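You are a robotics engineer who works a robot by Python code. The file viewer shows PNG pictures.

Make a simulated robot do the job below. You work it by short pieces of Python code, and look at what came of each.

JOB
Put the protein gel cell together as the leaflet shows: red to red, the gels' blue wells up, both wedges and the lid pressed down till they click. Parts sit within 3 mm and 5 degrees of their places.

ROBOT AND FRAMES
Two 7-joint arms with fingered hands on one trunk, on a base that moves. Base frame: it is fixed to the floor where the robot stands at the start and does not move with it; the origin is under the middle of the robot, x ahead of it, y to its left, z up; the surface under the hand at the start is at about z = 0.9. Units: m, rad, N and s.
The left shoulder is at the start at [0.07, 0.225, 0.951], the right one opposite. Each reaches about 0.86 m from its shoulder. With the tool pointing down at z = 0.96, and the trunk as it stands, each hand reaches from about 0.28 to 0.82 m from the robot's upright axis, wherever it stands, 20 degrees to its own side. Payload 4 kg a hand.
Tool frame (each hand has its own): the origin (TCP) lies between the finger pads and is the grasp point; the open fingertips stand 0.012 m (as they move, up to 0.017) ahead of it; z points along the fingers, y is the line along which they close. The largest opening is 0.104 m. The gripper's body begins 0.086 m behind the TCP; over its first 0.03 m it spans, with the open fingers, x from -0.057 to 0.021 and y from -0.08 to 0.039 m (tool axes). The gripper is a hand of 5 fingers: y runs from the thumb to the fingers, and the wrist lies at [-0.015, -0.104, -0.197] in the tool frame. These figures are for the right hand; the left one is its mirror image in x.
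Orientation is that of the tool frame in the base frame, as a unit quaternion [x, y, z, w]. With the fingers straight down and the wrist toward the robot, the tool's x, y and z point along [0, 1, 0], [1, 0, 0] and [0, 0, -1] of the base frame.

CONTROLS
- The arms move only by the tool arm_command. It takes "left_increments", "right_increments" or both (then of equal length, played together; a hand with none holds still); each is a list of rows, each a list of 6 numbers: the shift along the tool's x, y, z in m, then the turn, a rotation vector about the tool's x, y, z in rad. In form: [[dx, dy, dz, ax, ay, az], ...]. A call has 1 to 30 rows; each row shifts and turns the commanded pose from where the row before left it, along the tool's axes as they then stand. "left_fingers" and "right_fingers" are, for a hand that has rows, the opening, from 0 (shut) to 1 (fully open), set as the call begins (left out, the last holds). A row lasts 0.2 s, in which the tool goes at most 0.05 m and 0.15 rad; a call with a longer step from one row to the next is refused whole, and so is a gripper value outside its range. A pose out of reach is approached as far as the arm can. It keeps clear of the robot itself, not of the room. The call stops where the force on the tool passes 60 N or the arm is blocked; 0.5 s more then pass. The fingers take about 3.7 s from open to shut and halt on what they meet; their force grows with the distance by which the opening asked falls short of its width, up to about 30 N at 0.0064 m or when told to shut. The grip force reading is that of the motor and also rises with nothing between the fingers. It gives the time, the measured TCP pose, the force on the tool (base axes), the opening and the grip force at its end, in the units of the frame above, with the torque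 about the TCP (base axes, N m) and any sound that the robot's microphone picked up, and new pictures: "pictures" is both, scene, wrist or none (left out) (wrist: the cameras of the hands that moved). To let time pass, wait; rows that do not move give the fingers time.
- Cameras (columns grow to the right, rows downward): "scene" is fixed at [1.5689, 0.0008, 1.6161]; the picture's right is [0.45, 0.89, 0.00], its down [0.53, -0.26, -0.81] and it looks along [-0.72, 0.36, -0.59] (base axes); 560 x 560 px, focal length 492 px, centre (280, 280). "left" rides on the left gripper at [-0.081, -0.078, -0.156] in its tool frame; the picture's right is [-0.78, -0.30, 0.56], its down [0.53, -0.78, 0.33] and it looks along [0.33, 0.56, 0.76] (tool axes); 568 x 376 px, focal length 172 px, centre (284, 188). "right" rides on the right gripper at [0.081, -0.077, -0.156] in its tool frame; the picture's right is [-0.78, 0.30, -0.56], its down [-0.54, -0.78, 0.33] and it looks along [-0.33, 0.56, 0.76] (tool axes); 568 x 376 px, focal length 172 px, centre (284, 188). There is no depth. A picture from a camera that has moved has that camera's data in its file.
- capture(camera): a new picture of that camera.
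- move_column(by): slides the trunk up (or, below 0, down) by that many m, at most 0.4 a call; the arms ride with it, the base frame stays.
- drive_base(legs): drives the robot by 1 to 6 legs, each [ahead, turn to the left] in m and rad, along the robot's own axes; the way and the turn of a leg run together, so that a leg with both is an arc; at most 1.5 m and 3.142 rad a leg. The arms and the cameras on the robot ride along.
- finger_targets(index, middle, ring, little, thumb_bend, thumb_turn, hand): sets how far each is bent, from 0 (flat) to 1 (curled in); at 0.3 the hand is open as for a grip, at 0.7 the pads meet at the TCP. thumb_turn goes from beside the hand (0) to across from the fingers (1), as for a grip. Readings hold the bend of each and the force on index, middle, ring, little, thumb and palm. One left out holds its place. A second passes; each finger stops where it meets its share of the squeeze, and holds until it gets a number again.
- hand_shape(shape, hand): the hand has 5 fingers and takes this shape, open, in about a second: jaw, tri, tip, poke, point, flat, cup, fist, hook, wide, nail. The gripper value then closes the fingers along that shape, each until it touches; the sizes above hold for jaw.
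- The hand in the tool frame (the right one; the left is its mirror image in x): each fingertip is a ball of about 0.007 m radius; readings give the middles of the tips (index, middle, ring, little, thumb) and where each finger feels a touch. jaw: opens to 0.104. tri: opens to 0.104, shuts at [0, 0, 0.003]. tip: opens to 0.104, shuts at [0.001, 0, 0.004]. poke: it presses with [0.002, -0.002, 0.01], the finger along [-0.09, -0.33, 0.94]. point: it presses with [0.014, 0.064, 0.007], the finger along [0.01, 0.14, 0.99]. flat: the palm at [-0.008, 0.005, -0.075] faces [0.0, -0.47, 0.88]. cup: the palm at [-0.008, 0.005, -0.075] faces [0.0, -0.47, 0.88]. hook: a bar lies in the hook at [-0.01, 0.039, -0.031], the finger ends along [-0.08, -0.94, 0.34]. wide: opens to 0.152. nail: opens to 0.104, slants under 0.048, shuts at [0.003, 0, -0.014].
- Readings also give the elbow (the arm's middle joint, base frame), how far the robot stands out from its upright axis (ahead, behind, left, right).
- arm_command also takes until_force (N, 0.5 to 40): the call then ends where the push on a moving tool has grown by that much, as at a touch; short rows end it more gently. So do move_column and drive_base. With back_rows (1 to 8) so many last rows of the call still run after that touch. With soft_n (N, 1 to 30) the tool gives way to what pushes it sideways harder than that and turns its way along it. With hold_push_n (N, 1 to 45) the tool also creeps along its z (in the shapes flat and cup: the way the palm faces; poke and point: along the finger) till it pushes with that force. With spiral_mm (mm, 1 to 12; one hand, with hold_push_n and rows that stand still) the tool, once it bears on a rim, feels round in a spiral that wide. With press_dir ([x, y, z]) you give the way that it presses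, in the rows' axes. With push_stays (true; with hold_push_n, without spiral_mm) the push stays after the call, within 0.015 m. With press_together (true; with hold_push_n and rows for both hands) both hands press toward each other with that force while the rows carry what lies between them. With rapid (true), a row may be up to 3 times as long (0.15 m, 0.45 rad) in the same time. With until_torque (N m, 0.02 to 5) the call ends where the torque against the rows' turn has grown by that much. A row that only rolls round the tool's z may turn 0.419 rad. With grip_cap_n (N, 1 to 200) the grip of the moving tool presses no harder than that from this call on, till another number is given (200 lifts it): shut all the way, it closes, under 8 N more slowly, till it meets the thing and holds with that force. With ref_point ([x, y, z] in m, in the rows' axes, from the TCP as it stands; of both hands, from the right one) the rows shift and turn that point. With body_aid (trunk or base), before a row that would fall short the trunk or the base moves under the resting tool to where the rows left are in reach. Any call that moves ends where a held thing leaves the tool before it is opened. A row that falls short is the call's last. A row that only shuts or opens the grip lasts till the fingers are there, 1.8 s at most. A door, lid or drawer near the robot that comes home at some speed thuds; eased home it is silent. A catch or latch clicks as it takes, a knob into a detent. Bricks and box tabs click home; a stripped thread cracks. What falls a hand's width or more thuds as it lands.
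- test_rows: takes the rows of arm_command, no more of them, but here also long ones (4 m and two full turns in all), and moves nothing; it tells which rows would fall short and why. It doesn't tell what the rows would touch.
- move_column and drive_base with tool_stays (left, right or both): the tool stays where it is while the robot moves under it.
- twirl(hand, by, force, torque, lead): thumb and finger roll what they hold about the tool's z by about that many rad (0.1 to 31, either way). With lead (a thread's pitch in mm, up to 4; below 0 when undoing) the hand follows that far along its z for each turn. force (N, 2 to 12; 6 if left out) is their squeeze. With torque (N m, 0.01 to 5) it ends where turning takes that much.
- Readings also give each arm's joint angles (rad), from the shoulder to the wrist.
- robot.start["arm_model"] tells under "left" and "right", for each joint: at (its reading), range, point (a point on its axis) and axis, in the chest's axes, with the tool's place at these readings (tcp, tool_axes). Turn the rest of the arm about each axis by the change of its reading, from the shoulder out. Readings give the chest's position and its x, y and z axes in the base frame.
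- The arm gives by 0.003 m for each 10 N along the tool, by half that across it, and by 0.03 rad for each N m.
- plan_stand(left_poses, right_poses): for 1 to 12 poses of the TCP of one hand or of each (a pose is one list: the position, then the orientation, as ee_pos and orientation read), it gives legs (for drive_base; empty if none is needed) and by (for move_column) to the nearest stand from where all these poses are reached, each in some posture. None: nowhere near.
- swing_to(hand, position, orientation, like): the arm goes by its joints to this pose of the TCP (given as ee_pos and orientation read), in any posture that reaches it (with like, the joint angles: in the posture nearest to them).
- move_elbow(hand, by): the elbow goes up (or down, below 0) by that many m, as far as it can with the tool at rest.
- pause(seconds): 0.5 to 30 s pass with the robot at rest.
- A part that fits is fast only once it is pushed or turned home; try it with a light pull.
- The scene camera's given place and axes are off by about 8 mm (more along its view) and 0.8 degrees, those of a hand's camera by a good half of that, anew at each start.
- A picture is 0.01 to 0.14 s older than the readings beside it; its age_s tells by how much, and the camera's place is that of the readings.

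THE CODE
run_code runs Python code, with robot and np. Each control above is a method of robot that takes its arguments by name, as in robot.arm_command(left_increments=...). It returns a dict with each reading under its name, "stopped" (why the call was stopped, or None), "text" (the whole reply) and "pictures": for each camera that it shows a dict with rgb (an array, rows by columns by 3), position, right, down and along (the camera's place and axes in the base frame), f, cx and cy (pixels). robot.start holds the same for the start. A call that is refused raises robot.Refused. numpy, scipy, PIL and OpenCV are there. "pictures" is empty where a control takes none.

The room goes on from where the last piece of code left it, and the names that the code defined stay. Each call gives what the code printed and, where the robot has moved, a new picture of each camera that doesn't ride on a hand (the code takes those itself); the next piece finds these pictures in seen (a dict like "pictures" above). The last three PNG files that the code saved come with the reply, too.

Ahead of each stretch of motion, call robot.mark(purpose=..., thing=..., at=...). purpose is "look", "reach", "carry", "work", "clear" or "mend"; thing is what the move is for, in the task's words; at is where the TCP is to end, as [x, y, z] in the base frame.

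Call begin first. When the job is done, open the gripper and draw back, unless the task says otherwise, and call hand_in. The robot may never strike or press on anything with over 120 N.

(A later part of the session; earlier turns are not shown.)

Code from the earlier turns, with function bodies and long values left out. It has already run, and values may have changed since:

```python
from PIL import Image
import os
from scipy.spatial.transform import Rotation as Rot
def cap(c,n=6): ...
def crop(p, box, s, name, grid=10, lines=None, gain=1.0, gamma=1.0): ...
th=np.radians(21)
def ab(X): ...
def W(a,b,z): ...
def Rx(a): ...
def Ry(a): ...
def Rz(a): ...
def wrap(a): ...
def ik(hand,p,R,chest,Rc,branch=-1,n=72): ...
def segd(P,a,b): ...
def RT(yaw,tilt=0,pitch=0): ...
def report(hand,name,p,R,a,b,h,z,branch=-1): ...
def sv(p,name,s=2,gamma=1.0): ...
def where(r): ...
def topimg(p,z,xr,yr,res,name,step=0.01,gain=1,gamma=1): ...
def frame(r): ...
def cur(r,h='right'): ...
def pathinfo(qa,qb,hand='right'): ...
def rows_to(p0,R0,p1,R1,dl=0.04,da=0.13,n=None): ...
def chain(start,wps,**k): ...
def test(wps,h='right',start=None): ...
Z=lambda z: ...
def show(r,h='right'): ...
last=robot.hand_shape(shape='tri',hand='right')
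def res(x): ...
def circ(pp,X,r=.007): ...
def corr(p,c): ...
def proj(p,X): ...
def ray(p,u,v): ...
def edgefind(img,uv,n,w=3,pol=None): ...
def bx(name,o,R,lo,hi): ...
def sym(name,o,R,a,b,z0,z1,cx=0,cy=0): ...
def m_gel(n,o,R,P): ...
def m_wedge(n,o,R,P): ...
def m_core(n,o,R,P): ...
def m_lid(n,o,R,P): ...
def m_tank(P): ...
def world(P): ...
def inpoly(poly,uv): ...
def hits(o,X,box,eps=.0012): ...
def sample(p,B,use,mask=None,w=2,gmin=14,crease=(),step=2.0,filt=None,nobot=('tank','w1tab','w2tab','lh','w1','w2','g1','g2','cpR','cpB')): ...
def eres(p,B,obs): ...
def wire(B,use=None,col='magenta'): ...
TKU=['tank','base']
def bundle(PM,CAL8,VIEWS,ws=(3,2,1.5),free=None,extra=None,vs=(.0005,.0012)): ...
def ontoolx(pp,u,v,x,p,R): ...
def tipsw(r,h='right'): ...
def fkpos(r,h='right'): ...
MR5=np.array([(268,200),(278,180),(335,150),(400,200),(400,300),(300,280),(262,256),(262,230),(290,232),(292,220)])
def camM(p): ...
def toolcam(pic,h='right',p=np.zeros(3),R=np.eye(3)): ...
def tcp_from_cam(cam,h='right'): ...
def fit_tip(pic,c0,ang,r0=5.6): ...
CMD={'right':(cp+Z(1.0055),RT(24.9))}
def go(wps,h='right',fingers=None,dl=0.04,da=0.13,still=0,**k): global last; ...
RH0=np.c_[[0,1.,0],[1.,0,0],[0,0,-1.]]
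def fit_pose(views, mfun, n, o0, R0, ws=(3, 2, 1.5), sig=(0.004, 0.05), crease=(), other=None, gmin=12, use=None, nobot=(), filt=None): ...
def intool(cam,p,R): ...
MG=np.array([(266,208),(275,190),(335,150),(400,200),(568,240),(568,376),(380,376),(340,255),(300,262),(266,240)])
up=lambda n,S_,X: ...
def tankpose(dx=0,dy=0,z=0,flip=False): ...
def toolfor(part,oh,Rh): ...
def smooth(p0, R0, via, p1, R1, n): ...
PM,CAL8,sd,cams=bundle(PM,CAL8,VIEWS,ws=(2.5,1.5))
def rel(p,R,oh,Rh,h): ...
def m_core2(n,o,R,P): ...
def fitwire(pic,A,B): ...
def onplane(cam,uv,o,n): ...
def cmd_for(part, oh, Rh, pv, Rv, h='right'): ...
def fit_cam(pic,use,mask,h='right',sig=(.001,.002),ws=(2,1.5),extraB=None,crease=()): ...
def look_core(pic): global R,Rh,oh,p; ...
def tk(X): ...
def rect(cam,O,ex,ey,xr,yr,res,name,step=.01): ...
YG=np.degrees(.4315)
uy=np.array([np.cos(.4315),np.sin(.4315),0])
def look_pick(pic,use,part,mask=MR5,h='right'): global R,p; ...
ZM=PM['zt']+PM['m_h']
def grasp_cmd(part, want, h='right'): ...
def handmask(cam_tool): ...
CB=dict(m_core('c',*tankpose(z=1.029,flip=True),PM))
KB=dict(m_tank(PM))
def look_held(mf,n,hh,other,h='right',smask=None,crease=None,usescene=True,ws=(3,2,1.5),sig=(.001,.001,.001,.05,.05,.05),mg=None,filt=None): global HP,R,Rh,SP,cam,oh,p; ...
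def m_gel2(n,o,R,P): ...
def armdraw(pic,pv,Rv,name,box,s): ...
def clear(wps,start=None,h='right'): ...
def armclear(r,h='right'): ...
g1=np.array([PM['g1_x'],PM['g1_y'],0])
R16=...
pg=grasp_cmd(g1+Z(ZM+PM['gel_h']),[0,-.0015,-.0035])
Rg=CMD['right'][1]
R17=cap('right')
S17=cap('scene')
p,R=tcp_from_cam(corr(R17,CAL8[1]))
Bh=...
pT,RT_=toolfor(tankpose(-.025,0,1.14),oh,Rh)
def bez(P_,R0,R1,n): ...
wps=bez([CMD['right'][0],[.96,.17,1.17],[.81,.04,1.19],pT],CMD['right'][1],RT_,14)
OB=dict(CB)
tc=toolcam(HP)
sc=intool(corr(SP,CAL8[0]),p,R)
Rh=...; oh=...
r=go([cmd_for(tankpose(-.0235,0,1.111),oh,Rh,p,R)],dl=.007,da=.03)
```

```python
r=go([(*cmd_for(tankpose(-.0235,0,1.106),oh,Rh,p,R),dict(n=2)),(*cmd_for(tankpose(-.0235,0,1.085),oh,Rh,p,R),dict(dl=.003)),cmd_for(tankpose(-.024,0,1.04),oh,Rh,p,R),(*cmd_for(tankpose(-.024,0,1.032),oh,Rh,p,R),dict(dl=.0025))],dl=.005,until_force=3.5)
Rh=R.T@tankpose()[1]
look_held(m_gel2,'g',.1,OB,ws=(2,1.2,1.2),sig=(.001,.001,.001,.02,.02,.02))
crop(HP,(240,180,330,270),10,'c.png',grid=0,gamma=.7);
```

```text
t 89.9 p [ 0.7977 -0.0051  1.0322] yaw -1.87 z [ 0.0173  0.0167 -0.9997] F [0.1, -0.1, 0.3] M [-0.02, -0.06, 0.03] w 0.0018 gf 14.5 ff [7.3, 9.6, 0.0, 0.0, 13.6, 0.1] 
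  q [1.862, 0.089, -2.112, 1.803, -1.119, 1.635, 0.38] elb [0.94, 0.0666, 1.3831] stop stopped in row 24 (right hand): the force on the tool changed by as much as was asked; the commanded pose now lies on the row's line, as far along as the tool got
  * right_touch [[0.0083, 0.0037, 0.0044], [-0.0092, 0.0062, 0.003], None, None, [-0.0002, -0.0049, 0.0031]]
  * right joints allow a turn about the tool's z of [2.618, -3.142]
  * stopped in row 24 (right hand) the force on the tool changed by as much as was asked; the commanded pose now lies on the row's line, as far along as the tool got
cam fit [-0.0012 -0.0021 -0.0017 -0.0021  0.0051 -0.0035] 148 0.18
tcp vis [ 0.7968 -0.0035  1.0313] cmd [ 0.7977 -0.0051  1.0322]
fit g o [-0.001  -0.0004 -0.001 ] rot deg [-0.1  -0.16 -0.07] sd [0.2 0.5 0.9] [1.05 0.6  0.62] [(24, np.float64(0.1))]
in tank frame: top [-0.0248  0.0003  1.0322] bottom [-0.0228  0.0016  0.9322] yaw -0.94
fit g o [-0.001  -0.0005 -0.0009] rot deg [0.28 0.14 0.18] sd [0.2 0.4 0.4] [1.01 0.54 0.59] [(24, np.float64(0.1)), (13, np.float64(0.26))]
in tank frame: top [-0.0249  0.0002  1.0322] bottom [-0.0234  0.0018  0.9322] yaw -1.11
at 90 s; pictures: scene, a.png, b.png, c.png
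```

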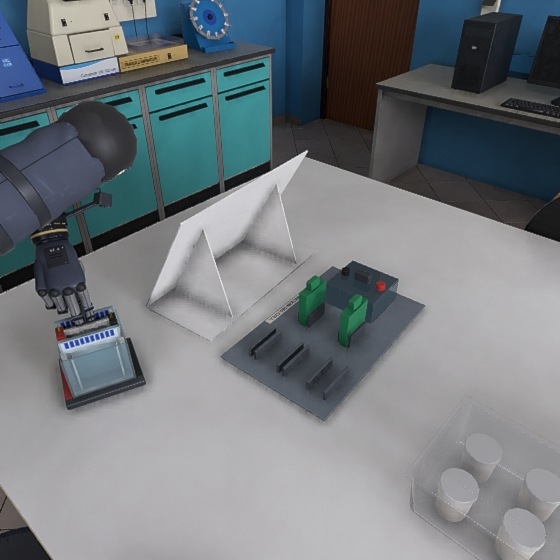

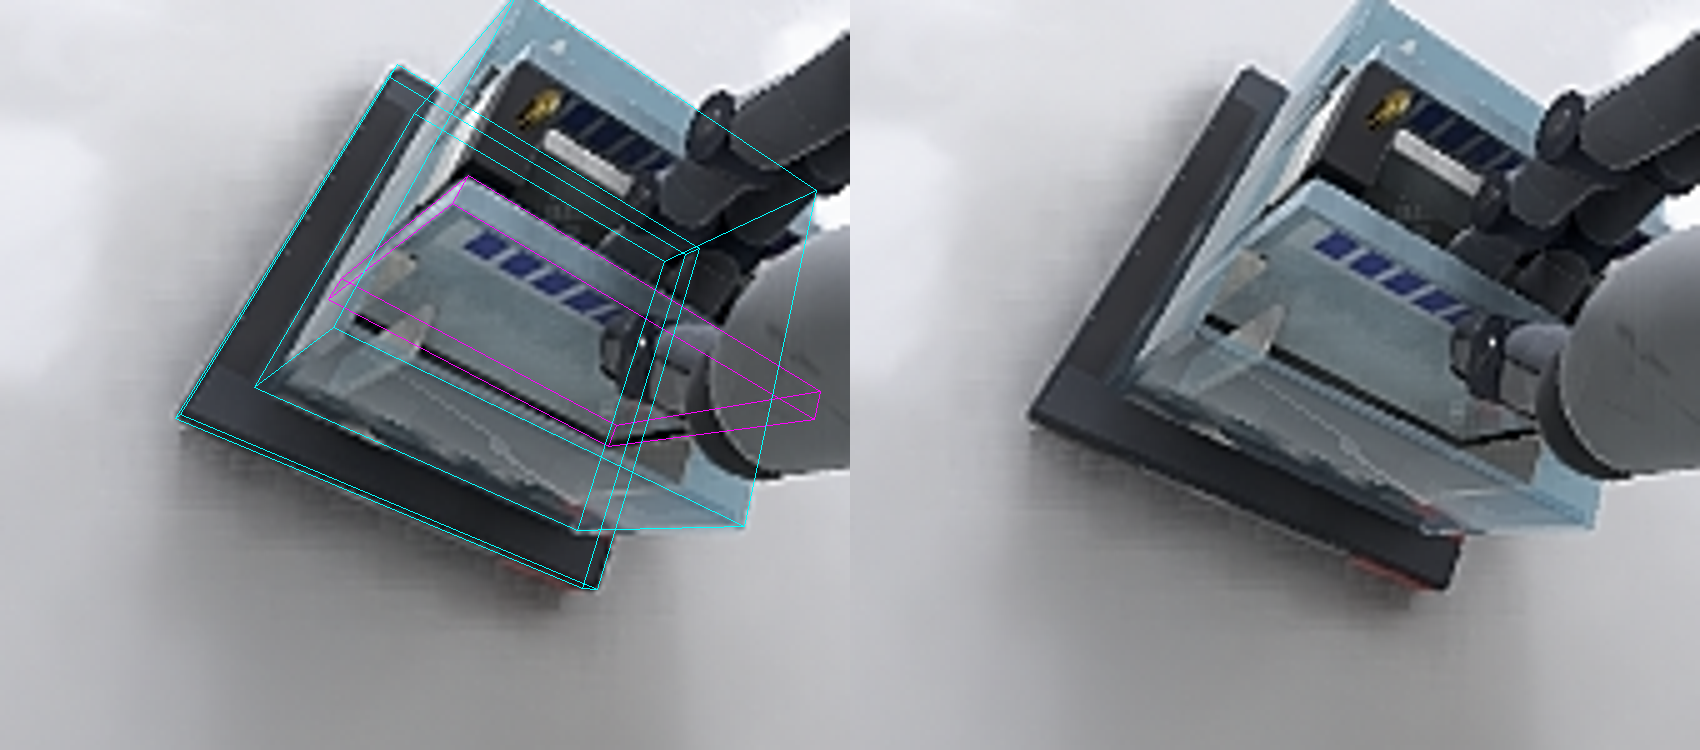

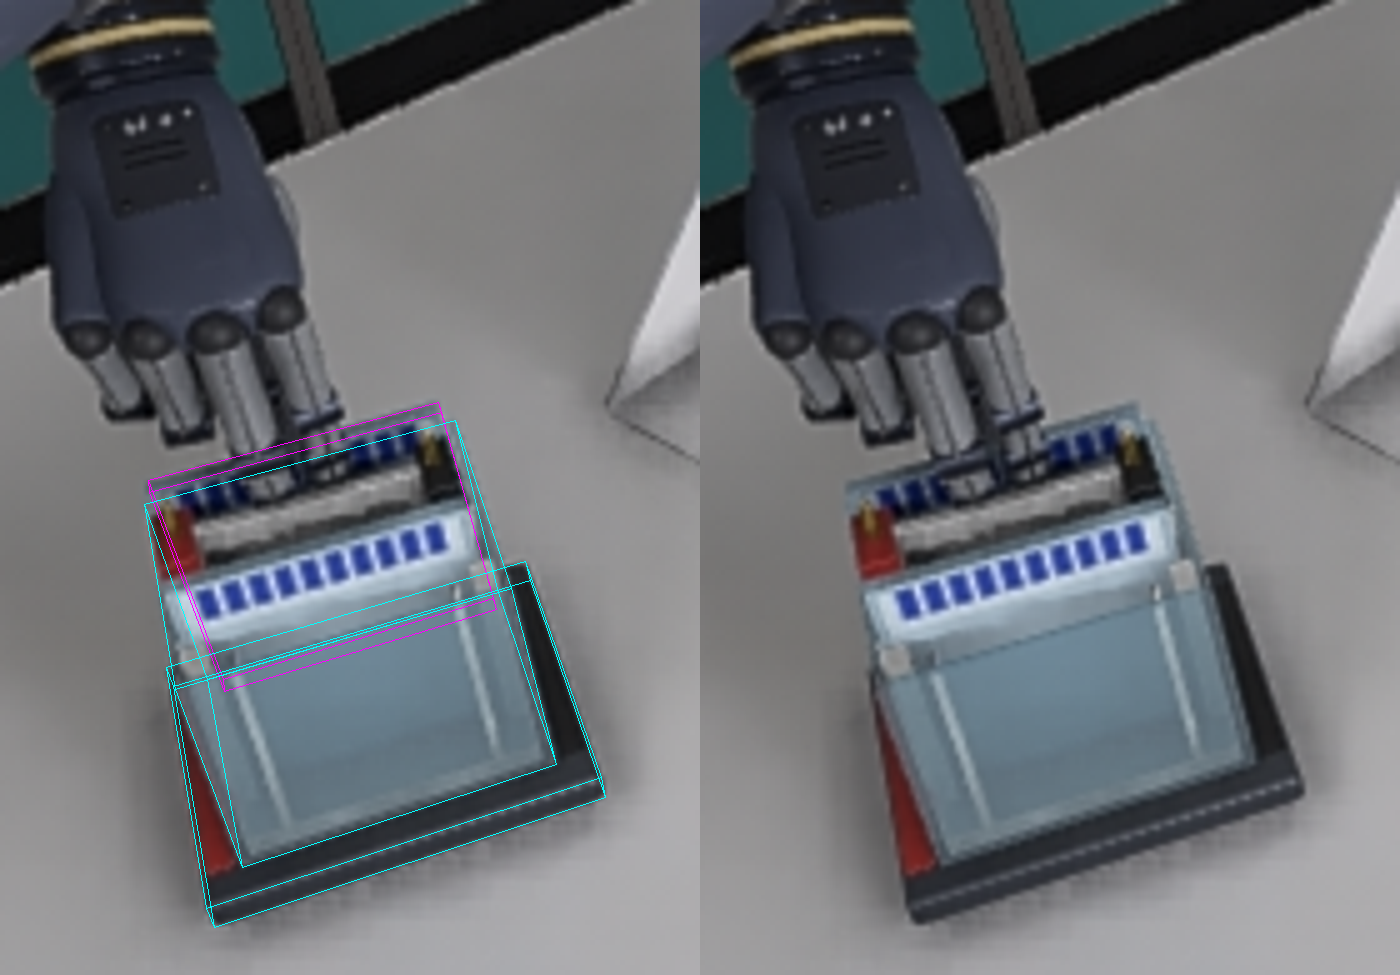

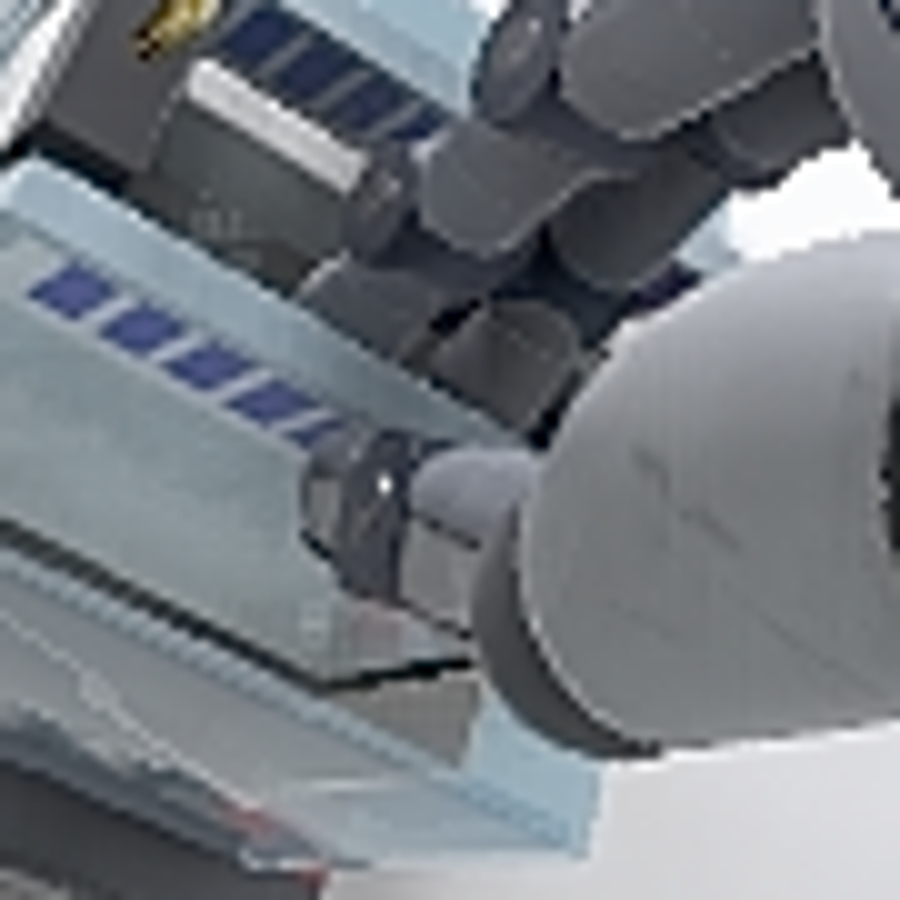

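```python
c0=CMD['right']
robot.mark(purpose="clear",thing="second gel",at=(c0[0]+Z(.05)).tolist())
r=go([(c0[0]+[-.0015,0,.002],c0[1],dict(n=3))],fingers=.12)
if r['right_gripper_width']>.009:
    r=go([(c0[0]+[-.0015,0,.02],c0[1],dict(dl=.01)),(c0[0]+[.005,0.005,.05],c0[1])],dl=.02)
R18=cap('right');S18=cap('scene')
OB.update(m_gel('gB',*tankpose(-.0235,0,1.025),PM))
def cellview(HP,SP,Bs,h='right',box=(150,150,320,300)):
    cam=fit_cam(HP,['table']+TKU,MR5 if h=='right' else MR5*[-1,1]+[568,0],h=h,extraB=OB,sig=(.0015,.003),ws=(3,2,1.5))
    L=wire(Bs)
    a=crop(cam,box,5,'a.png',lines=L,grid=0);b=crop(cam,box,5,'a.png',grid=0);Image.fromarray(np.hstack([a,b])).save('a.png')
    sc=corr(SP,CAL8[0]);a=crop(sc,(35,285,155,420),7,'b.png',lines=L+wire(KB,['base'],'cyan'),grid=0);b=crop(sc,(35,285,155,420),7,'b.png',grid=0);Image.fromarray(np.hstack([a,b])).save('b.png')
    return cam
cam=cellview(R18,S18,{k:OB[k] for k in('gA','gB')})
where(last)
a_,b_=ab(np.array(last['chest position']));print(a_,b_)
w1=np.array([PM['w1_x'],PM['w1_y'],0]);w2=np.array([PM['w2_x'],PM['w2_y'],0]);ld=np.array([PM['l_x'],PM['l_y'],0])
tasks=dict(w1=(w1+Z(1.008),RT(YG)),w2=(w2+Z(1.008),RT(YG)),lid=(ld+Z(.977),RT(YG+90)),lidhi=(ld+Z(1.06),RT(YG+90)),tAhi=(tankpose(.038,0,1.14)[0],RT(0)),tA=(tankpose(.038,0,1.02)[0],RT(0)),tBhi=(tankpose(-.038,0,1.14)[0],RT(0)),tB=(tankpose(-.038,0,1.02)[0],RT(0)))
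for h,z in [(91.7,1.3),(100,1.3),(106,1.3),(112,1.3),(125,1.25),(135,1.25),(143,1.22)]:
    print(h,z)
    for k,(pp,RR) in tasks.items(): report('right',k,pp,RR,a_,b_,h,z,1)
    Sh=W(a_,b_,z)+Rz(th+np.radians(h))@[.07,-.225,0];print('  D',{k:np.linalg.norm(pp+RR@[-.015,-.104,-.197]-Sh).round(3) for k,(pp,RR) in tasks.items() if k[0]!='t'})
```

```text
t 91.7 p [ 0.7974 -0.0067  1.0324] yaw -1.87 z [ 0.0173  0.0167 -0.9997] F [-1.5, -0.5, 0.9] M [0.02, -0.05, -0.03] w 0.01 gf 0.1 ff [0.0, 2.3, 0.0, 0.0, 0.1, 0.0] 
  q [1.866, 0.087, -2.107, 1.801, -1.114, 1.639, 0.38] elb [0.9412, 0.0685, 1.3876] stop None
  * right_touch [None, [-0.0098, 0.0233, 0.0043], None, None, None]
  * right joints allow a turn about the tool's z of [2.618, -3.142]
t 93.0 p [ 0.8062 -0.0007  1.082 ] yaw -1.95 z [ 0.0144  0.0167 -0.9998] F [0.8, 0.5, 0.0] M [-0.01, 0.0, 0.01] w 0.0108 gf 0.0 ff [0.1, 0.0, 0.0, 0.1, 0.0, 0.0] 
  q [1.957, 0.15, -2.049, 1.845, -1.052, 1.71, 0.358] elb [0.9654, 0.0645, 1.4158] stop None
  * right joints allow a turn about the tool's z of [2.793, -3.142]
cam fit [-0.0013 -0.0005 -0.      0.001   0.0012 -0.0001] 113 0.13
base ab [ 0.3125 -0.1461] h 91.7 chest [0.876, -0.3846, 1.3004] None
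0.31491971190830803 -0.14509422818151066
91.7 1.3
w1         --
w2         --
lid        --
lidhi      --
tAhi       D=0.371 |0: ------------- |30: ------------- |60: ------------- |90: ------------- |120: m0.22 L27 V17 
tA         D=0.378 |0: ------------- |30: ------------- |60: ------------- |90: ------------- |120: m0.41 L21 V14 
tBhi       D=0.435 |0: ------------- |30: ------------- |60: ------------- |90: ------------- |120: m0.17 L28 V18 
tB         D=0.442 |0: ------------- |30: ------------- |60: ------------- |90: ------------- |120: m0.36 L21 V16 
  D {'w1': np.float64(0.671), 'w2': np.float64(0.678), 'lid': np.float64(0.727), 'lidhi': np.float64(0.717)}
100 1.3
w1         D=0.639 |0: m0.26 L 8 V11 |30: ------------- |60: m0.11 L 8 V11 |90: m0.26 L 8 V11 |120: m0.26 L 8 V12 
w2         --
lid        --
lidhi      --
tAhi       D=0.337 |0: ------------- |30: ------------- |60: ------------- |90: ------------- |120: m0.26 L27 V17 
tA         D=0.346 |0: ------------- |30: ------------- |60: ------------- |90: ------------- |120: m0.36 L20 V15 
tBhi       D=0.403 |0: ------------- |30: ------------- |60: ------------- |90: ------------- |120: m0.21 L27 V18 
tB         D=0.410 |0: ------------- |30: ------------- |60: ------------- |90: ------------- |120: m0.40 L20 V17 
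  D {'w1': np.float64(0.639), 'w2': np.float64(0.649), 'lid': np.float64(0.699), 'lidhi': np.float64(0.689)}
106 1.3
w1         D=0.618 |0: m0.31 L 6 V 9 |30: ------------- |60: m0.12 L 8 V 8 |90: m0.37 L 8 V10 |120: m0.44 L 8 V12 
w2         D=0.629 |0: m0.35 L13 V 8 |30: ------------- |60: m0.10 L16 V 8 |90: m0.48 L17 V 9 |120: m0.47 L17 V11 
lid        --
lidhi      --
tAhi       D=0.313 |0: ------------- |30: ------------- |60: ------------- |90: ------------- |120: m0.26 L27 V17 
tA         D=0.322 |0: ------------- |30: ------------- |60: ------------- |90: m0.01 L18 V 8 |120: m0.30 L20 V16 
tBhi       D=0.379 |0: ------------- |30: ------------- |60: ------------- |90: ------------- |120: m0.24 L27 V18 
tB         D=0.386 |0: ------------- |30: ------------- |60: ------------- |90: m0.01 L15 V11 |120: m0.39 L20 V17 
  D {'w1': np.float64(0.618), 'w2': np.float64(0.629), 'lid': np.float64(0.681), 'lidhi': np.float64(0.67)}
112 1.3
w1         D=0.598 |0: m0.24 L 5 V 8 |30: ------------- |60: m0.12 L 8 V 8 |90: m0.32 L 8 V10 |120: m0.40 L 8 V13 
w2         D=0.612 |0: m0.35 L12 V 7 |30: ------------- |60: m0.10 L17 V 7 |90: m0.46 L18 V 9 |120: m0.42 L18 V11 
lid        --
lidhi      --
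tAhi       D=0.289 |0: ------------- |30: ------------- |60: ------------- |90: ------------- |120: m0.18 L27 V18 
tA         D=0.298 |0: ------------- |30: ------------- |60: ------------- |90: m0.02 L17 V 9 |120: m0.21 L20 V16 
tBhi       D=0.354 |0: ------------- |30: ------------- |60: ------------- |90: ------------- |120: m0.27 L27 V19 
tB         D=0.362 |0: ------------- |30: ------------- |60: ------------- |90: m0.02 L14 V12 |120: m0.34 L19 V18 
  D {'w1': np.float64(0.598), 'w2': np.float64(0.612), 'lid': np.float64(0.665), 'lidhi': np.float64(0.655)}
125 1.25
w1         D=0.556 |0: m0.10 L 5 V 6 |30: ------------- |60: m0.02 L 8 V 5 |90: m0.21 L 8 V 8 |120: m0.07 L 8 V12 
w2         D=0.577 |0: m0.25 L11 V 5 |30: ------------- |60: m0.13 L18 V 5 |90: m0.35 L18 V 7 |120: m0.12 L18 V10 
lid        D=0.633 |0: ------------- |30: m0.18 L16 V 8 |60: m0.10 L17 V 8 |90: m0.08 L18 V 9 |120: m0.14 L18 V10 
lidhi      D=0.628 |0: ------------- |30: m0.12 L17 V 9 |60: m0.03 L19 V 9 |90: m0.01 L21 V10 |120: m0.07 L21 V11 
tAhi       D=0.250 |0: ------------- |30: ------------- |60: ------------- |90: ------------- |120: m0.04 L27 V16 
tA         --
tBhi       D=0.312 |0: ------------- |30: ------------- |60: ------------- |90: ------------- |120: m0.22 L26 V17 
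tB         D=0.301 |0: ------------- |30: ------------- |60: ------------- |90: m0.00 L11 V11 |120: m0.20 L18 V16 
  D {'w1': np.float64(0.556), 'w2': np.float64(0.577), 'lid': np.float64(0.633), 'lidhi': np.float64(0.628)}
135 1.25
w1         D=0.537 |0: m0.09 L 5 V 7 |30: ------------- |60: m0.01 L 8 V 6 |90: m0.22 L 8 V 9 |120: m0.51 L 8 V14 
w2         D=0.565 |0: m0.25 L10 V 7 |30: ------------- |60: m0.14 L17 V 6 |90: m0.37 L18 V 8 |120: m0.62 L18 V12 
lid        D=0.624 |0: m0.01 L12 V 9 |30: m0.20 L15 V 8 |60: m0.10 L17 V 9 |90: m0.07 L18 V10 |120: m0.15 L19 V12 
lidhi      D=0.620 |0: ------------- |30: m0.15 L16 V10 |60: m0.04 L19 V10 |90: m0.01 L21 V11 |120: m0.09 L22 V13 
tAhi       --
tA         --
tBhi       D=0.274 |0: ------------- |30: ------------- |60: ------------- |90: ------------- |120: m0.13 L26 V19 
tB         D=0.262 |0: ------------- |30: ------------- |60: ------------- |90: m0.02 L11 V13 |120: m0.09 L18 V18 
  D {'w1': np.float64(0.537), 'w2': np.float64(0.565), 'lid': np.float64(0.624), 'lidhi': np.float64(0.62)}
143 1.22
w1         D=0.527 |0: m0.06 L 5 V 7 |30: ------------- |60: ------------- |90: m0.20 L 8 V 9 |120: m0.50 L 8 V13 
w2         D=0.561 |0: m0.22 L10 V 7 |30: ------------- |60: m0.16 L17 V 5 |90: m0.36 L18 V 8 |120: m0.62 L18 V12 
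lid        D=0.621 |0: m0.03 L11 V 9 |30: m0.23 L14 V 8 |60: m0.13 L16 V 8 |90: m0.10 L17 V 9 |120: m0.19 L17 V11 
lidhi      D=0.621 |0: m0.02 L10 V11 |30: m0.19 L14 V10 |60: m0.10 L17 V10 |90: m0.08 L19 V11 |120: m0.16 L20 V13 
tAhi       --
tA         --
tBhi       D=0.259 |0: ------------- |30: ------------- |60: ------------- |90: ------------- |120: m0.08 L26 V18 
tB         --
  D {'w1': np.float64(0.527), 'w2': np.float64(0.561), 'lid': np.float64(0.621), 'lidhi': np.float64(0.621)}
at 93 s; pictures: scene, a.png, b.png
```

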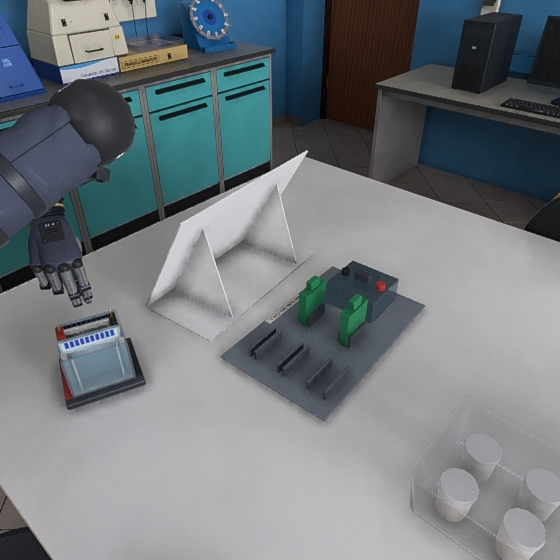

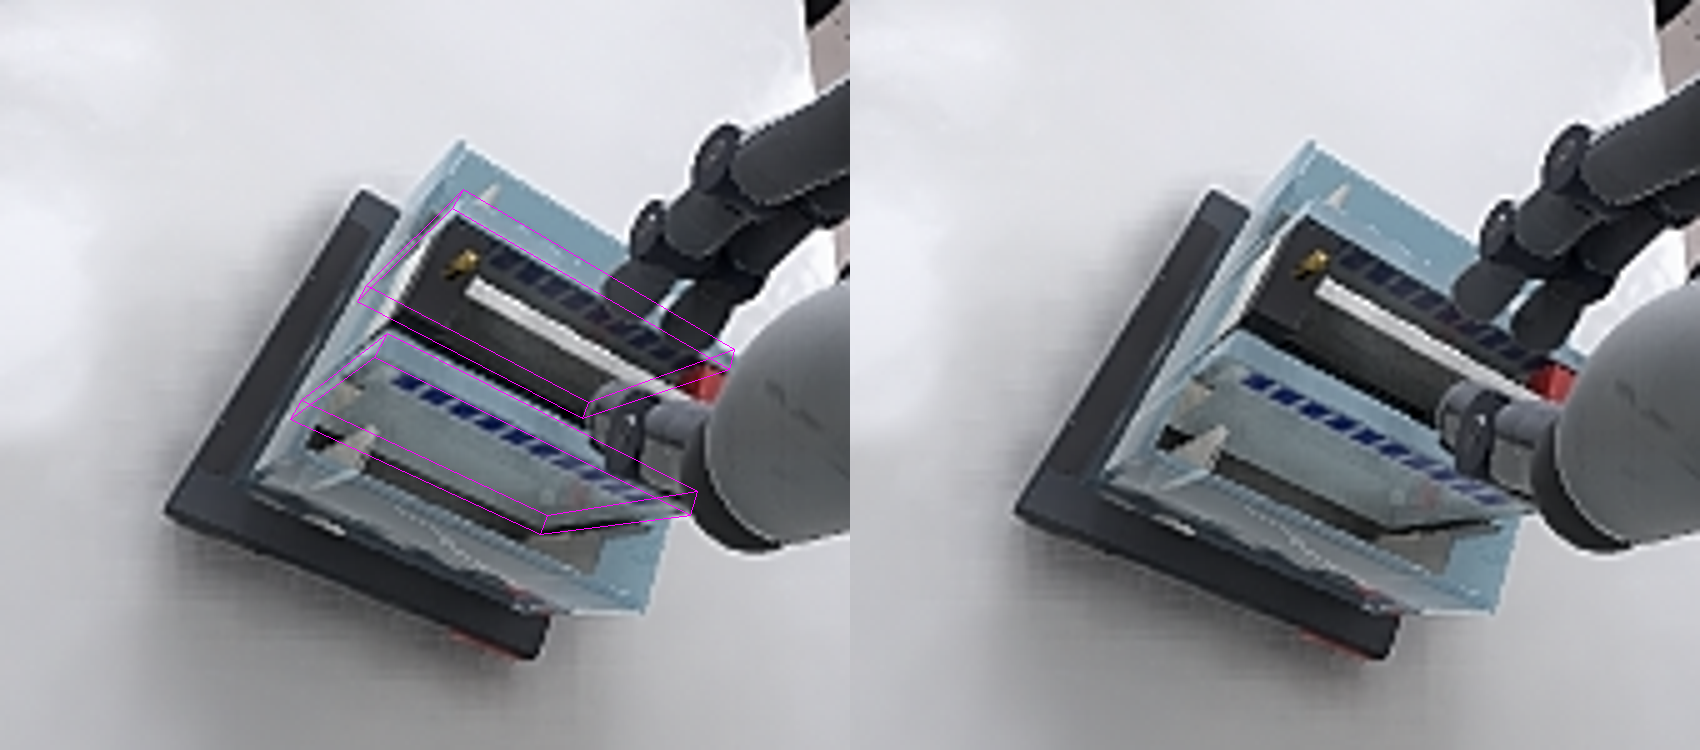

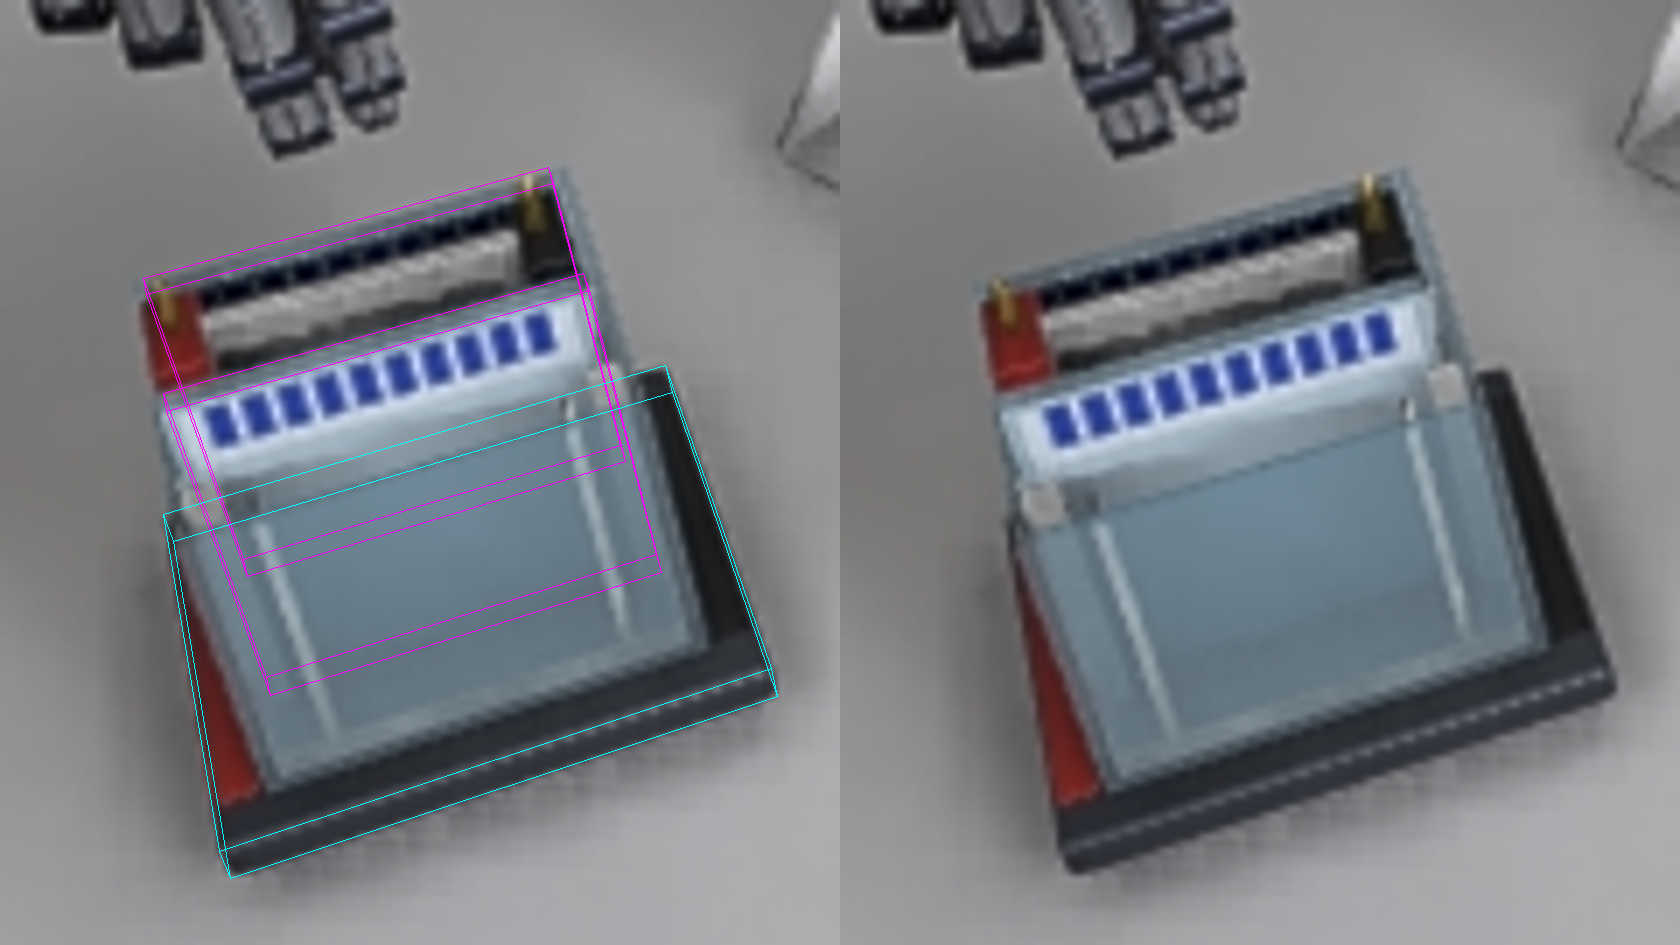

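```python
robot.mark(purpose="reach",thing="first wedge",at=(w1+Z(1.008)).tolist())
last=robot.drive_base(legs=[[0,0.345]],tool_stays='right');where(last);show(last);print(last['chest axes'])
CMD['right']=cur(last)
wps=bez([CMD['right'][0],[.96,.2,1.16],[.90,.38,1.12],w1+uy*.003+Z(1.045)],CMD['right'][1],RT(YG),16)
print(clear(wps));t=robot.test_rows(right_increments=chain(CMD['right'],wps+[(w1+Z(1.005),RT(YG)),(w1+Z(1.06),RT(YG)),(np.array([.93,.2,1.16]),RT(12),dict(n=1)),(tankpose(-.038,0,1.14)[0],RT(0),dict(n=1)),(tankpose(-.038,0,1.02)[0],RT(0),dict(n=1))]))['text'];print(t)
if t.startswith('every') and clear(wps)>.03:
    r=go(wps,fingers=.28);armclear(r)
    R19=cap('right');S19=cap('scene')
    look_pick(R19,['mat','w1','w1tab','w2','w2tab','l'],w1+Z(ZM+PM['w_h']));sv(R19,'b.png')
```

```text
base ab [ 0.3193 -0.1431] h 111.6 chest [0.8756, -0.3846, 1.3002] None
t 96.7 p [ 0.8047 -0.0008  1.08  ] yaw -1.87 z [ 0.0144  0.0167 -0.9998] F [0.7, -0.8, 0.2] M [0.01, 0.03, 0.0] w 0.0107 gf 0.1 ff [0.1, 0.1, 0.1, 0.0, 0.0, 0.0] 
  q [2.049, 0.562, -2.194, 2.152, -1.042, 1.632, 0.55] elb [0.9359, 0.1206, 1.4221] stop None
[[-0.6787, 0.7344, -0.0001], [-0.7344, -0.6787, -0.0003], [-0.0003, -0.0001, 1.0]]
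0.05
every row is in reach
right fingertips at the last pose, as now bent (base frame): [[0.797, 0.004, 1.017], [0.798, -0.013, 1.017], [0.777, -0.03, 1.076], [0.776, -0.042, 1.083], [0.77, -0.005, 1.018]]
t 100.3 p [0.8711 0.4292 1.044 ] yaw 24.75 z [-0.0026 -0.0078 -1.    ] F [-0.9, 0.5, -0.3] M [0.04, -0.02, 0.01] w 0.0257 gf 0.0 ff [0.1, 0.0, 0.0, 0.0, 0.0, 0.0] 
  q [1.724, 0.759, -2.166, 0.904, -1.761, 1.538, -1.108] elb [0.9834, 0.1457, 1.3277] stop None
  * right joints allow a turn about the tool's z of [0.349, -1.745]
forearm axis to leaflet 0.109 upper arm 0.254
cam fit [ 0.0041  0.0017 -0.0008  0.0002 -0.0016 -0.0023] 218 0.19
tcp vis [0.869  0.4268 1.0468] cmd [0.8697 0.4283 1.045 ] part in tool [ 0.0011 -0.0016  0.0342]
at 100 s; pictures: scene, a.png, b.png
```

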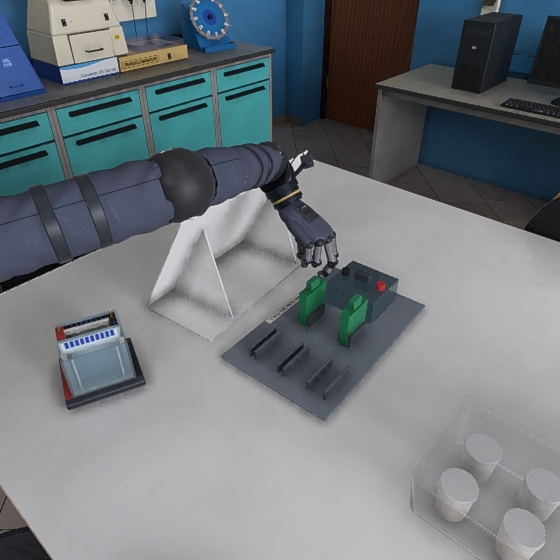

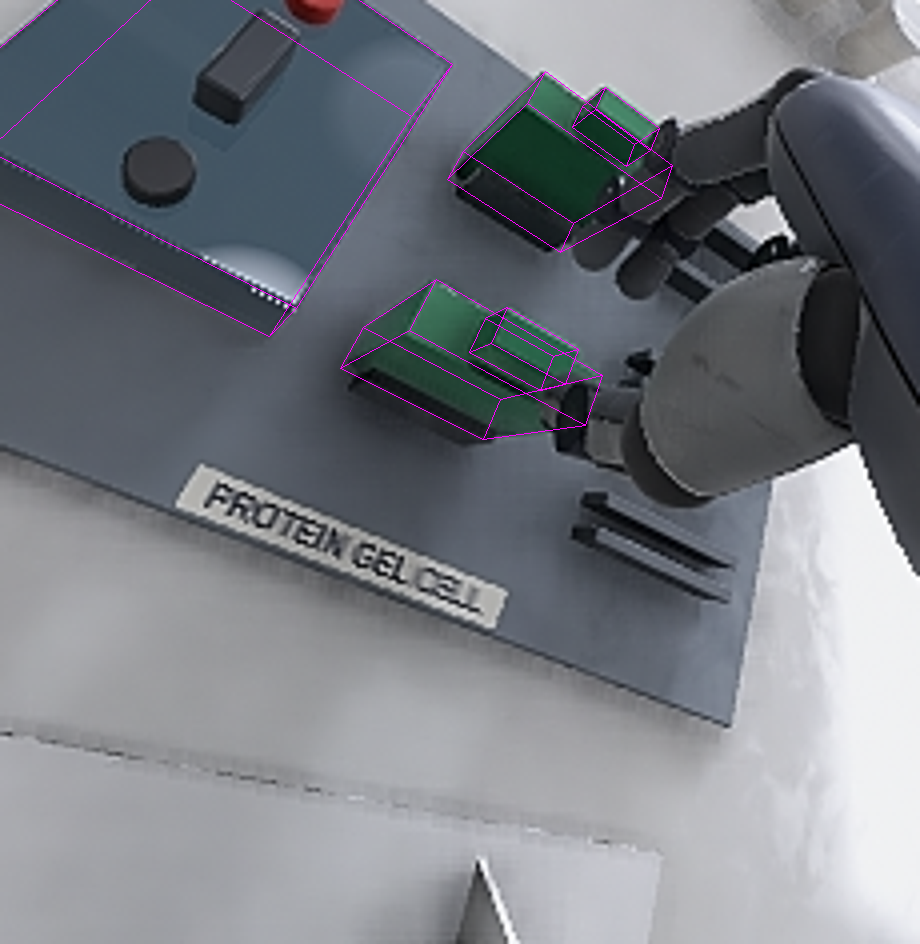

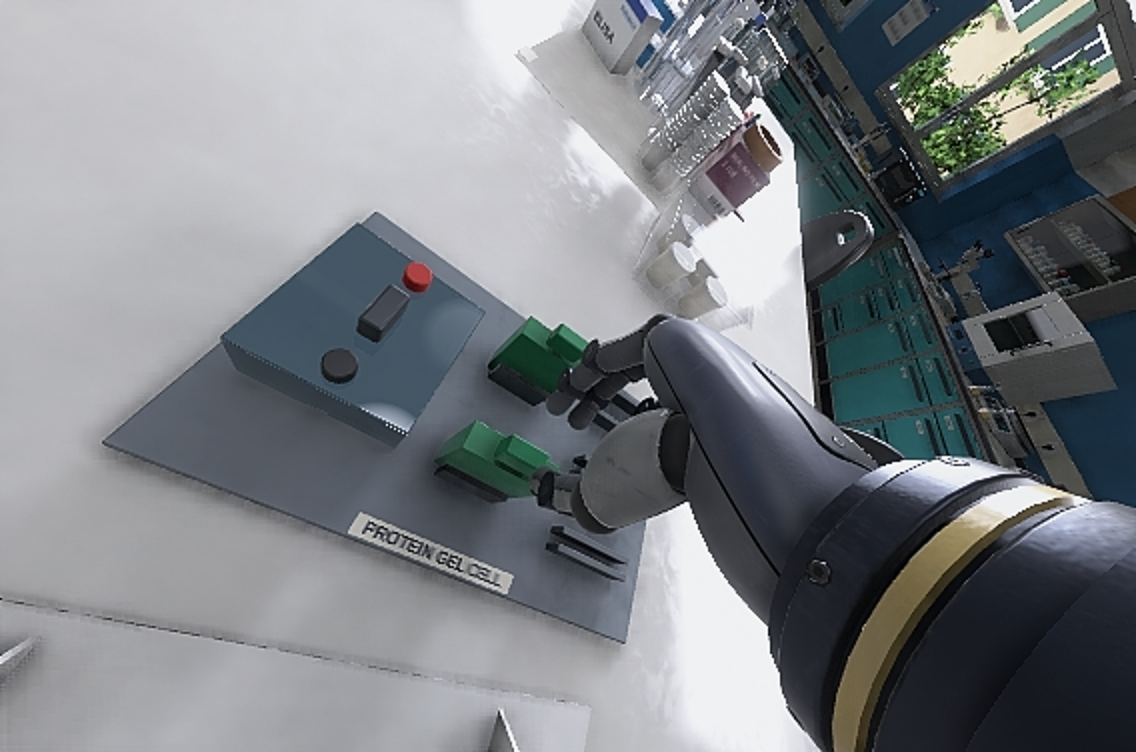

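```python
def m_wedge2(n,o,R,P): return [sym(n,o,R,P['w_t'],P['w_w'],-P['w_h']+.004,-P['tab_h']),sym(n+'tab',o,R,P['tab_t'],P['tab_w'],-P['tab_h'],0)]
def pick_wedge(w,name,dx):
    global oh,Rh,p,R,HP,SP
    pg=grasp_cmd(w+Z(ZM+PM['w_h']),[-.0003,-.001,-.0055]);Rg=CMD['right'][1];print(pg)
    r=go([(pg,Rg)],dl=.012);armclear(r)
    if abs(np.array(r['right_force'])).max()<3:
      r=go([],fingers=0,still=1,grip_cap_n=20)
      ff=r['right_finger forces']
      if ff[4]>8 and ff[0]>2 and ff[1]>2:
        robot.mark(purpose="carry",thing=name,at=tankpose(dx,0,1.03)[0].tolist())
        r=go([(pg+Z(.03),Rg,dict(dl=.012)),(pg+[.008,-.012,.075],Rg,dict(dl=.025))])
    HP=cap('right');SP=cap('scene')
    p,R=tcp_from_cam(corr(HP,CAL8[1]));sc=intool(corr(SP,CAL8[0]),p,R);tc=toolcam(HP)
    oh,Rh,Bh=fit_pose([(tc,MG)],m_wedge2,'w',np.array([0,-.001,-.005]),RH0,crease=('w',),sig=(.002,.001,.001,.05,.05,.05),ws=(4,3,2,1.5))
    u,v=proj(sc,[0,0,.04]).astype(int)
    crop(tc,(190,150,340,290),6,'a.png',lines=wire(Bh),grid=0);crop(tc,(190,150,340,290),6,'b.png',grid=0);crop(sc,(u-45,v-55,u+45,v+55),9,'c.png',grid=0,gamma=.7)
pick_wedge(w1,"first wedge",-.038)
```

```text
[0.8684 0.4292 1.0053]
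t 101.4 p [0.8687 0.4288 1.0029] yaw 24.65 z [-0.0038 -0.0023 -1.    ] F [-0.1, -0.1, 0.1] M [0.01, 0.01, 0.01] w 0.0257 gf 0.1 ff [0.0, 0.0, 0.0, 0.1, 0.0, 0.1] 
  q [1.63, 0.726, -2.157, 0.84, -1.756, 1.47, -1.091] elb [0.9723, 0.1518, 1.3031] stop None
  * right joints allow a turn about the tool's z of [0.349, -1.745]
forearm axis to leaflet 0.083 upper arm 0.229
t 103.7 p [0.8683 0.4292 1.0034] yaw 24.75 z [ 0.0017 -0.0011 -1.    ] F [1.1, 0.6, 0.9] M [0.01, -0.11, -0.05] w 0.0069 gf 19.8 ff [9.8, 11.1, 0.0, 0.1, 19.2, 0.0] 
  q [1.63, 0.723, -2.159, 0.838, -1.758, 1.473, -1.089] elb [0.9723, 0.1518, 1.3031] stop None
  * left_mean force [0.01, 0.11, 0.09]
  * right_mean force [0.71, 0.22, 0.16]
  * right_touch [[0.0093, 0.0071, 0.0028], [-0.005, 0.0103, 0.0104], None, None, [-0.0005, -0.0069, 0.0034]]
  * right joints allow a turn about the tool's z of [0.349, -1.745]
t 105.9 p [0.8771 0.4162 1.0798] yaw 24.91 z [-0.0022 -0.0034 -1.    ] F [0.2, 0.5, -0.5] M [0.01, 0.02, 0.0] w 0.007 gf 19.9 ff [9.6, 10.8, 0.0, 0.0, 20.4, 0.0] 
  q [1.817, 0.826, -2.157, 1.031, -1.789, 1.614, -1.084] elb [1.0059, 0.1463, 1.3481] stop None
  * right_touch [[0.0087, 0.007, 0.0045], [-0.0056, 0.01, 0.0094], None, None, [0.0001, -0.0061, 0.0024]]
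  * right joints allow a turn about the tool's z of [0.524, -1.745]
fit w o [-0.002  -0.0002 -0.0065] rot deg [ 0.71 -0.4  -2.14] sd [0.3 0.4 0.8] [0.24 0.17 0.39] [(69, np.float64(0.28))]
at 106 s; pictures: scene, a.png, b.png, c.png
```

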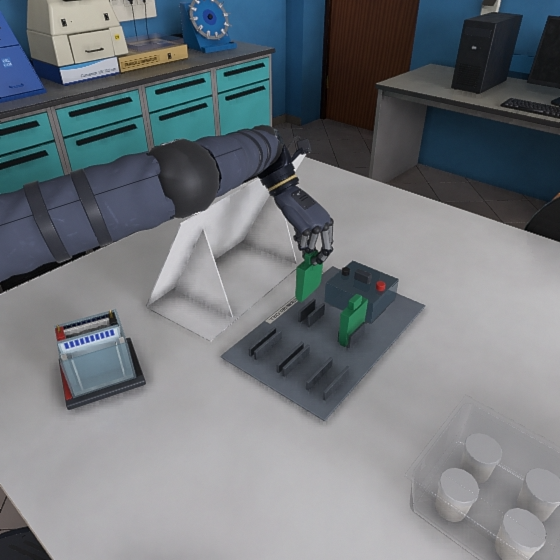

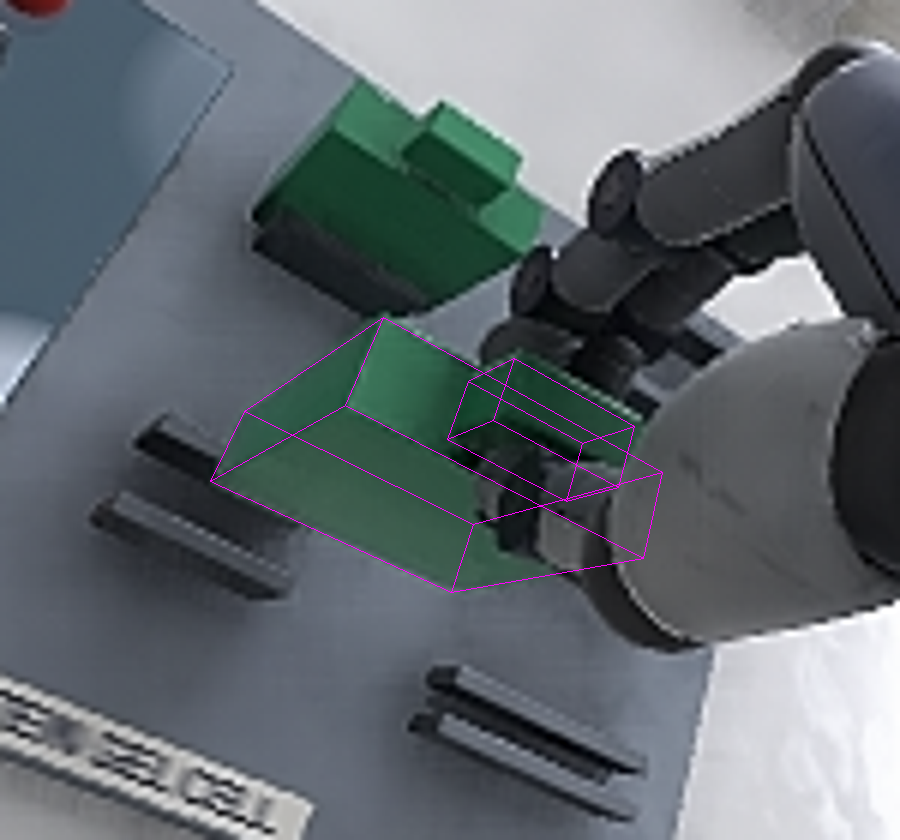

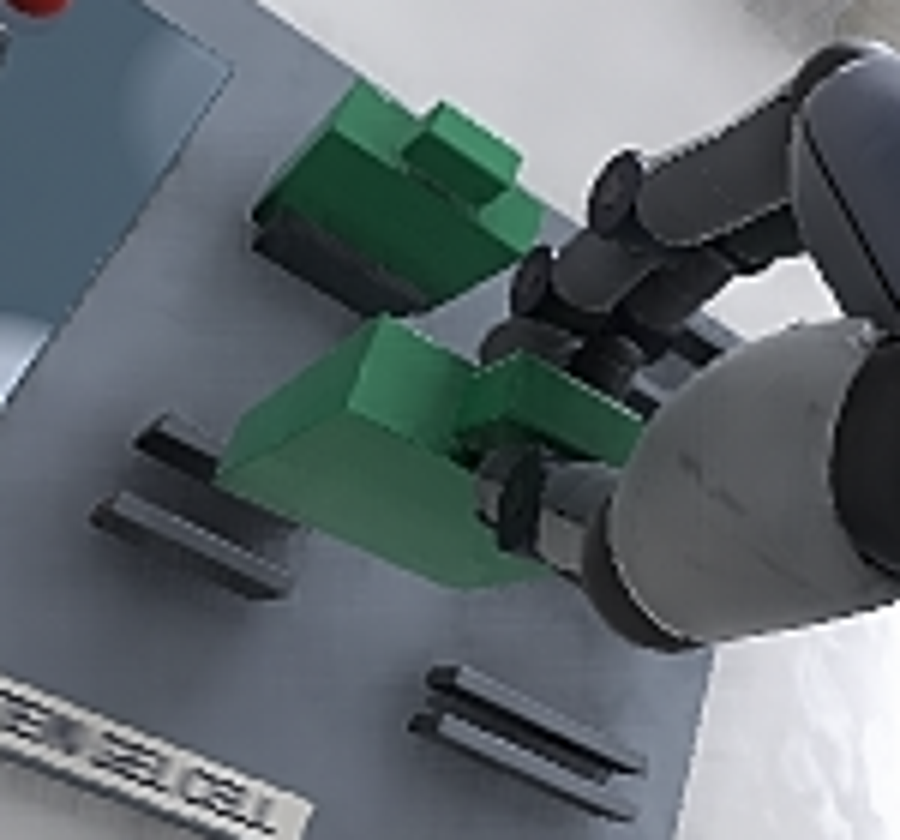

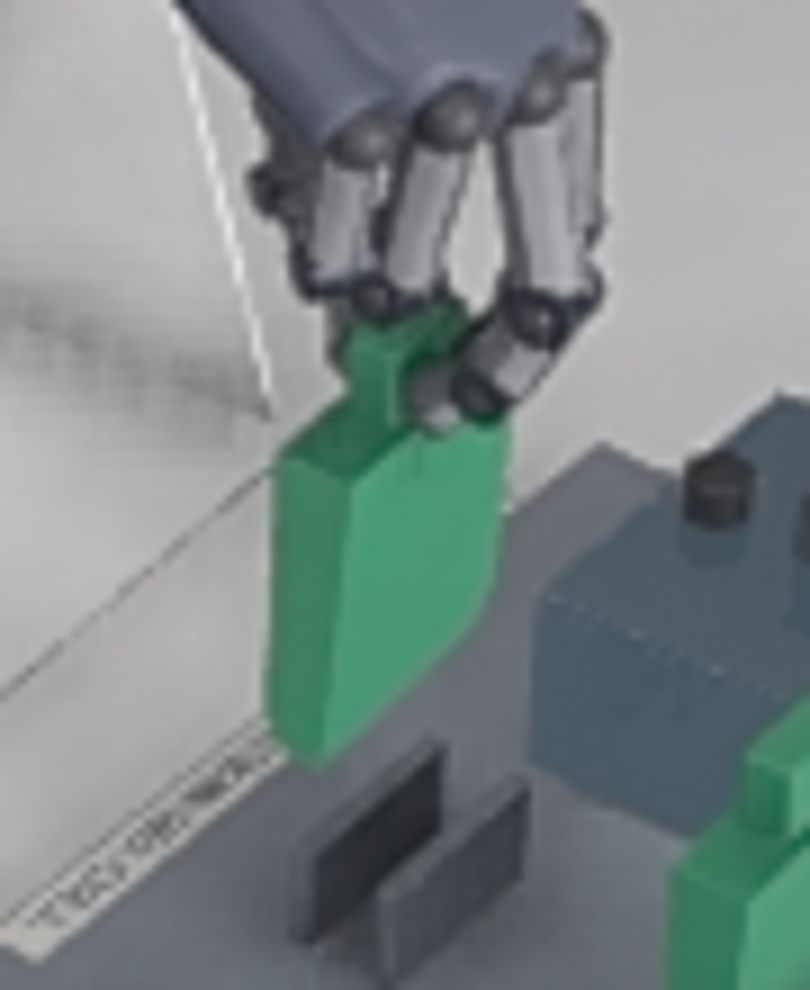

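```python
Rw=Rz(.43);ims=[]
c16=fit_cam(R16,['mat','g1','w1','w1tab','w2','w2tab','l'],MR5,sig=(.0015,.003),ws=(3,2,1.5))
c19=fit_cam(R19,['mat','w1','w1tab','w2','w2tab','l'],MR5,sig=(.0015,.003),ws=(3,2,1.5))
for cam_,w,s in ((corr(S18,CAL8[0]),w2,-1),(corr(S18,CAL8[0]),w1,-1),(c19,w1,1),(c19,w2,1),(c16,w2,-1)):
    cc=dict(cam_);cc['rgb']=255*(cc['rgb']/255)**.7
    rect(cc,w+Rw[:,1]*s*.0344,Rw[:,0],Z(1.),(-.025,.025),(.895,1.025),.00016,'t.png');ims.append(np.array(Image.open('t.png')))
Image.fromarray(np.hstack(ims)).save('a.png');os.remove('t.png')
crop(S18,(290,270,375,355),12,'b.png',grid=0,gamma=.7);
```

```text
cam fit [ 0.0015  0.0006  0.0003  0.0024 -0.0024 -0.0014] 281 0.22
cam fit [ 0.0041  0.0017 -0.0008  0.0002 -0.0016 -0.0023] 218 0.19
at 106 s; pictures: a.png, b.png
```

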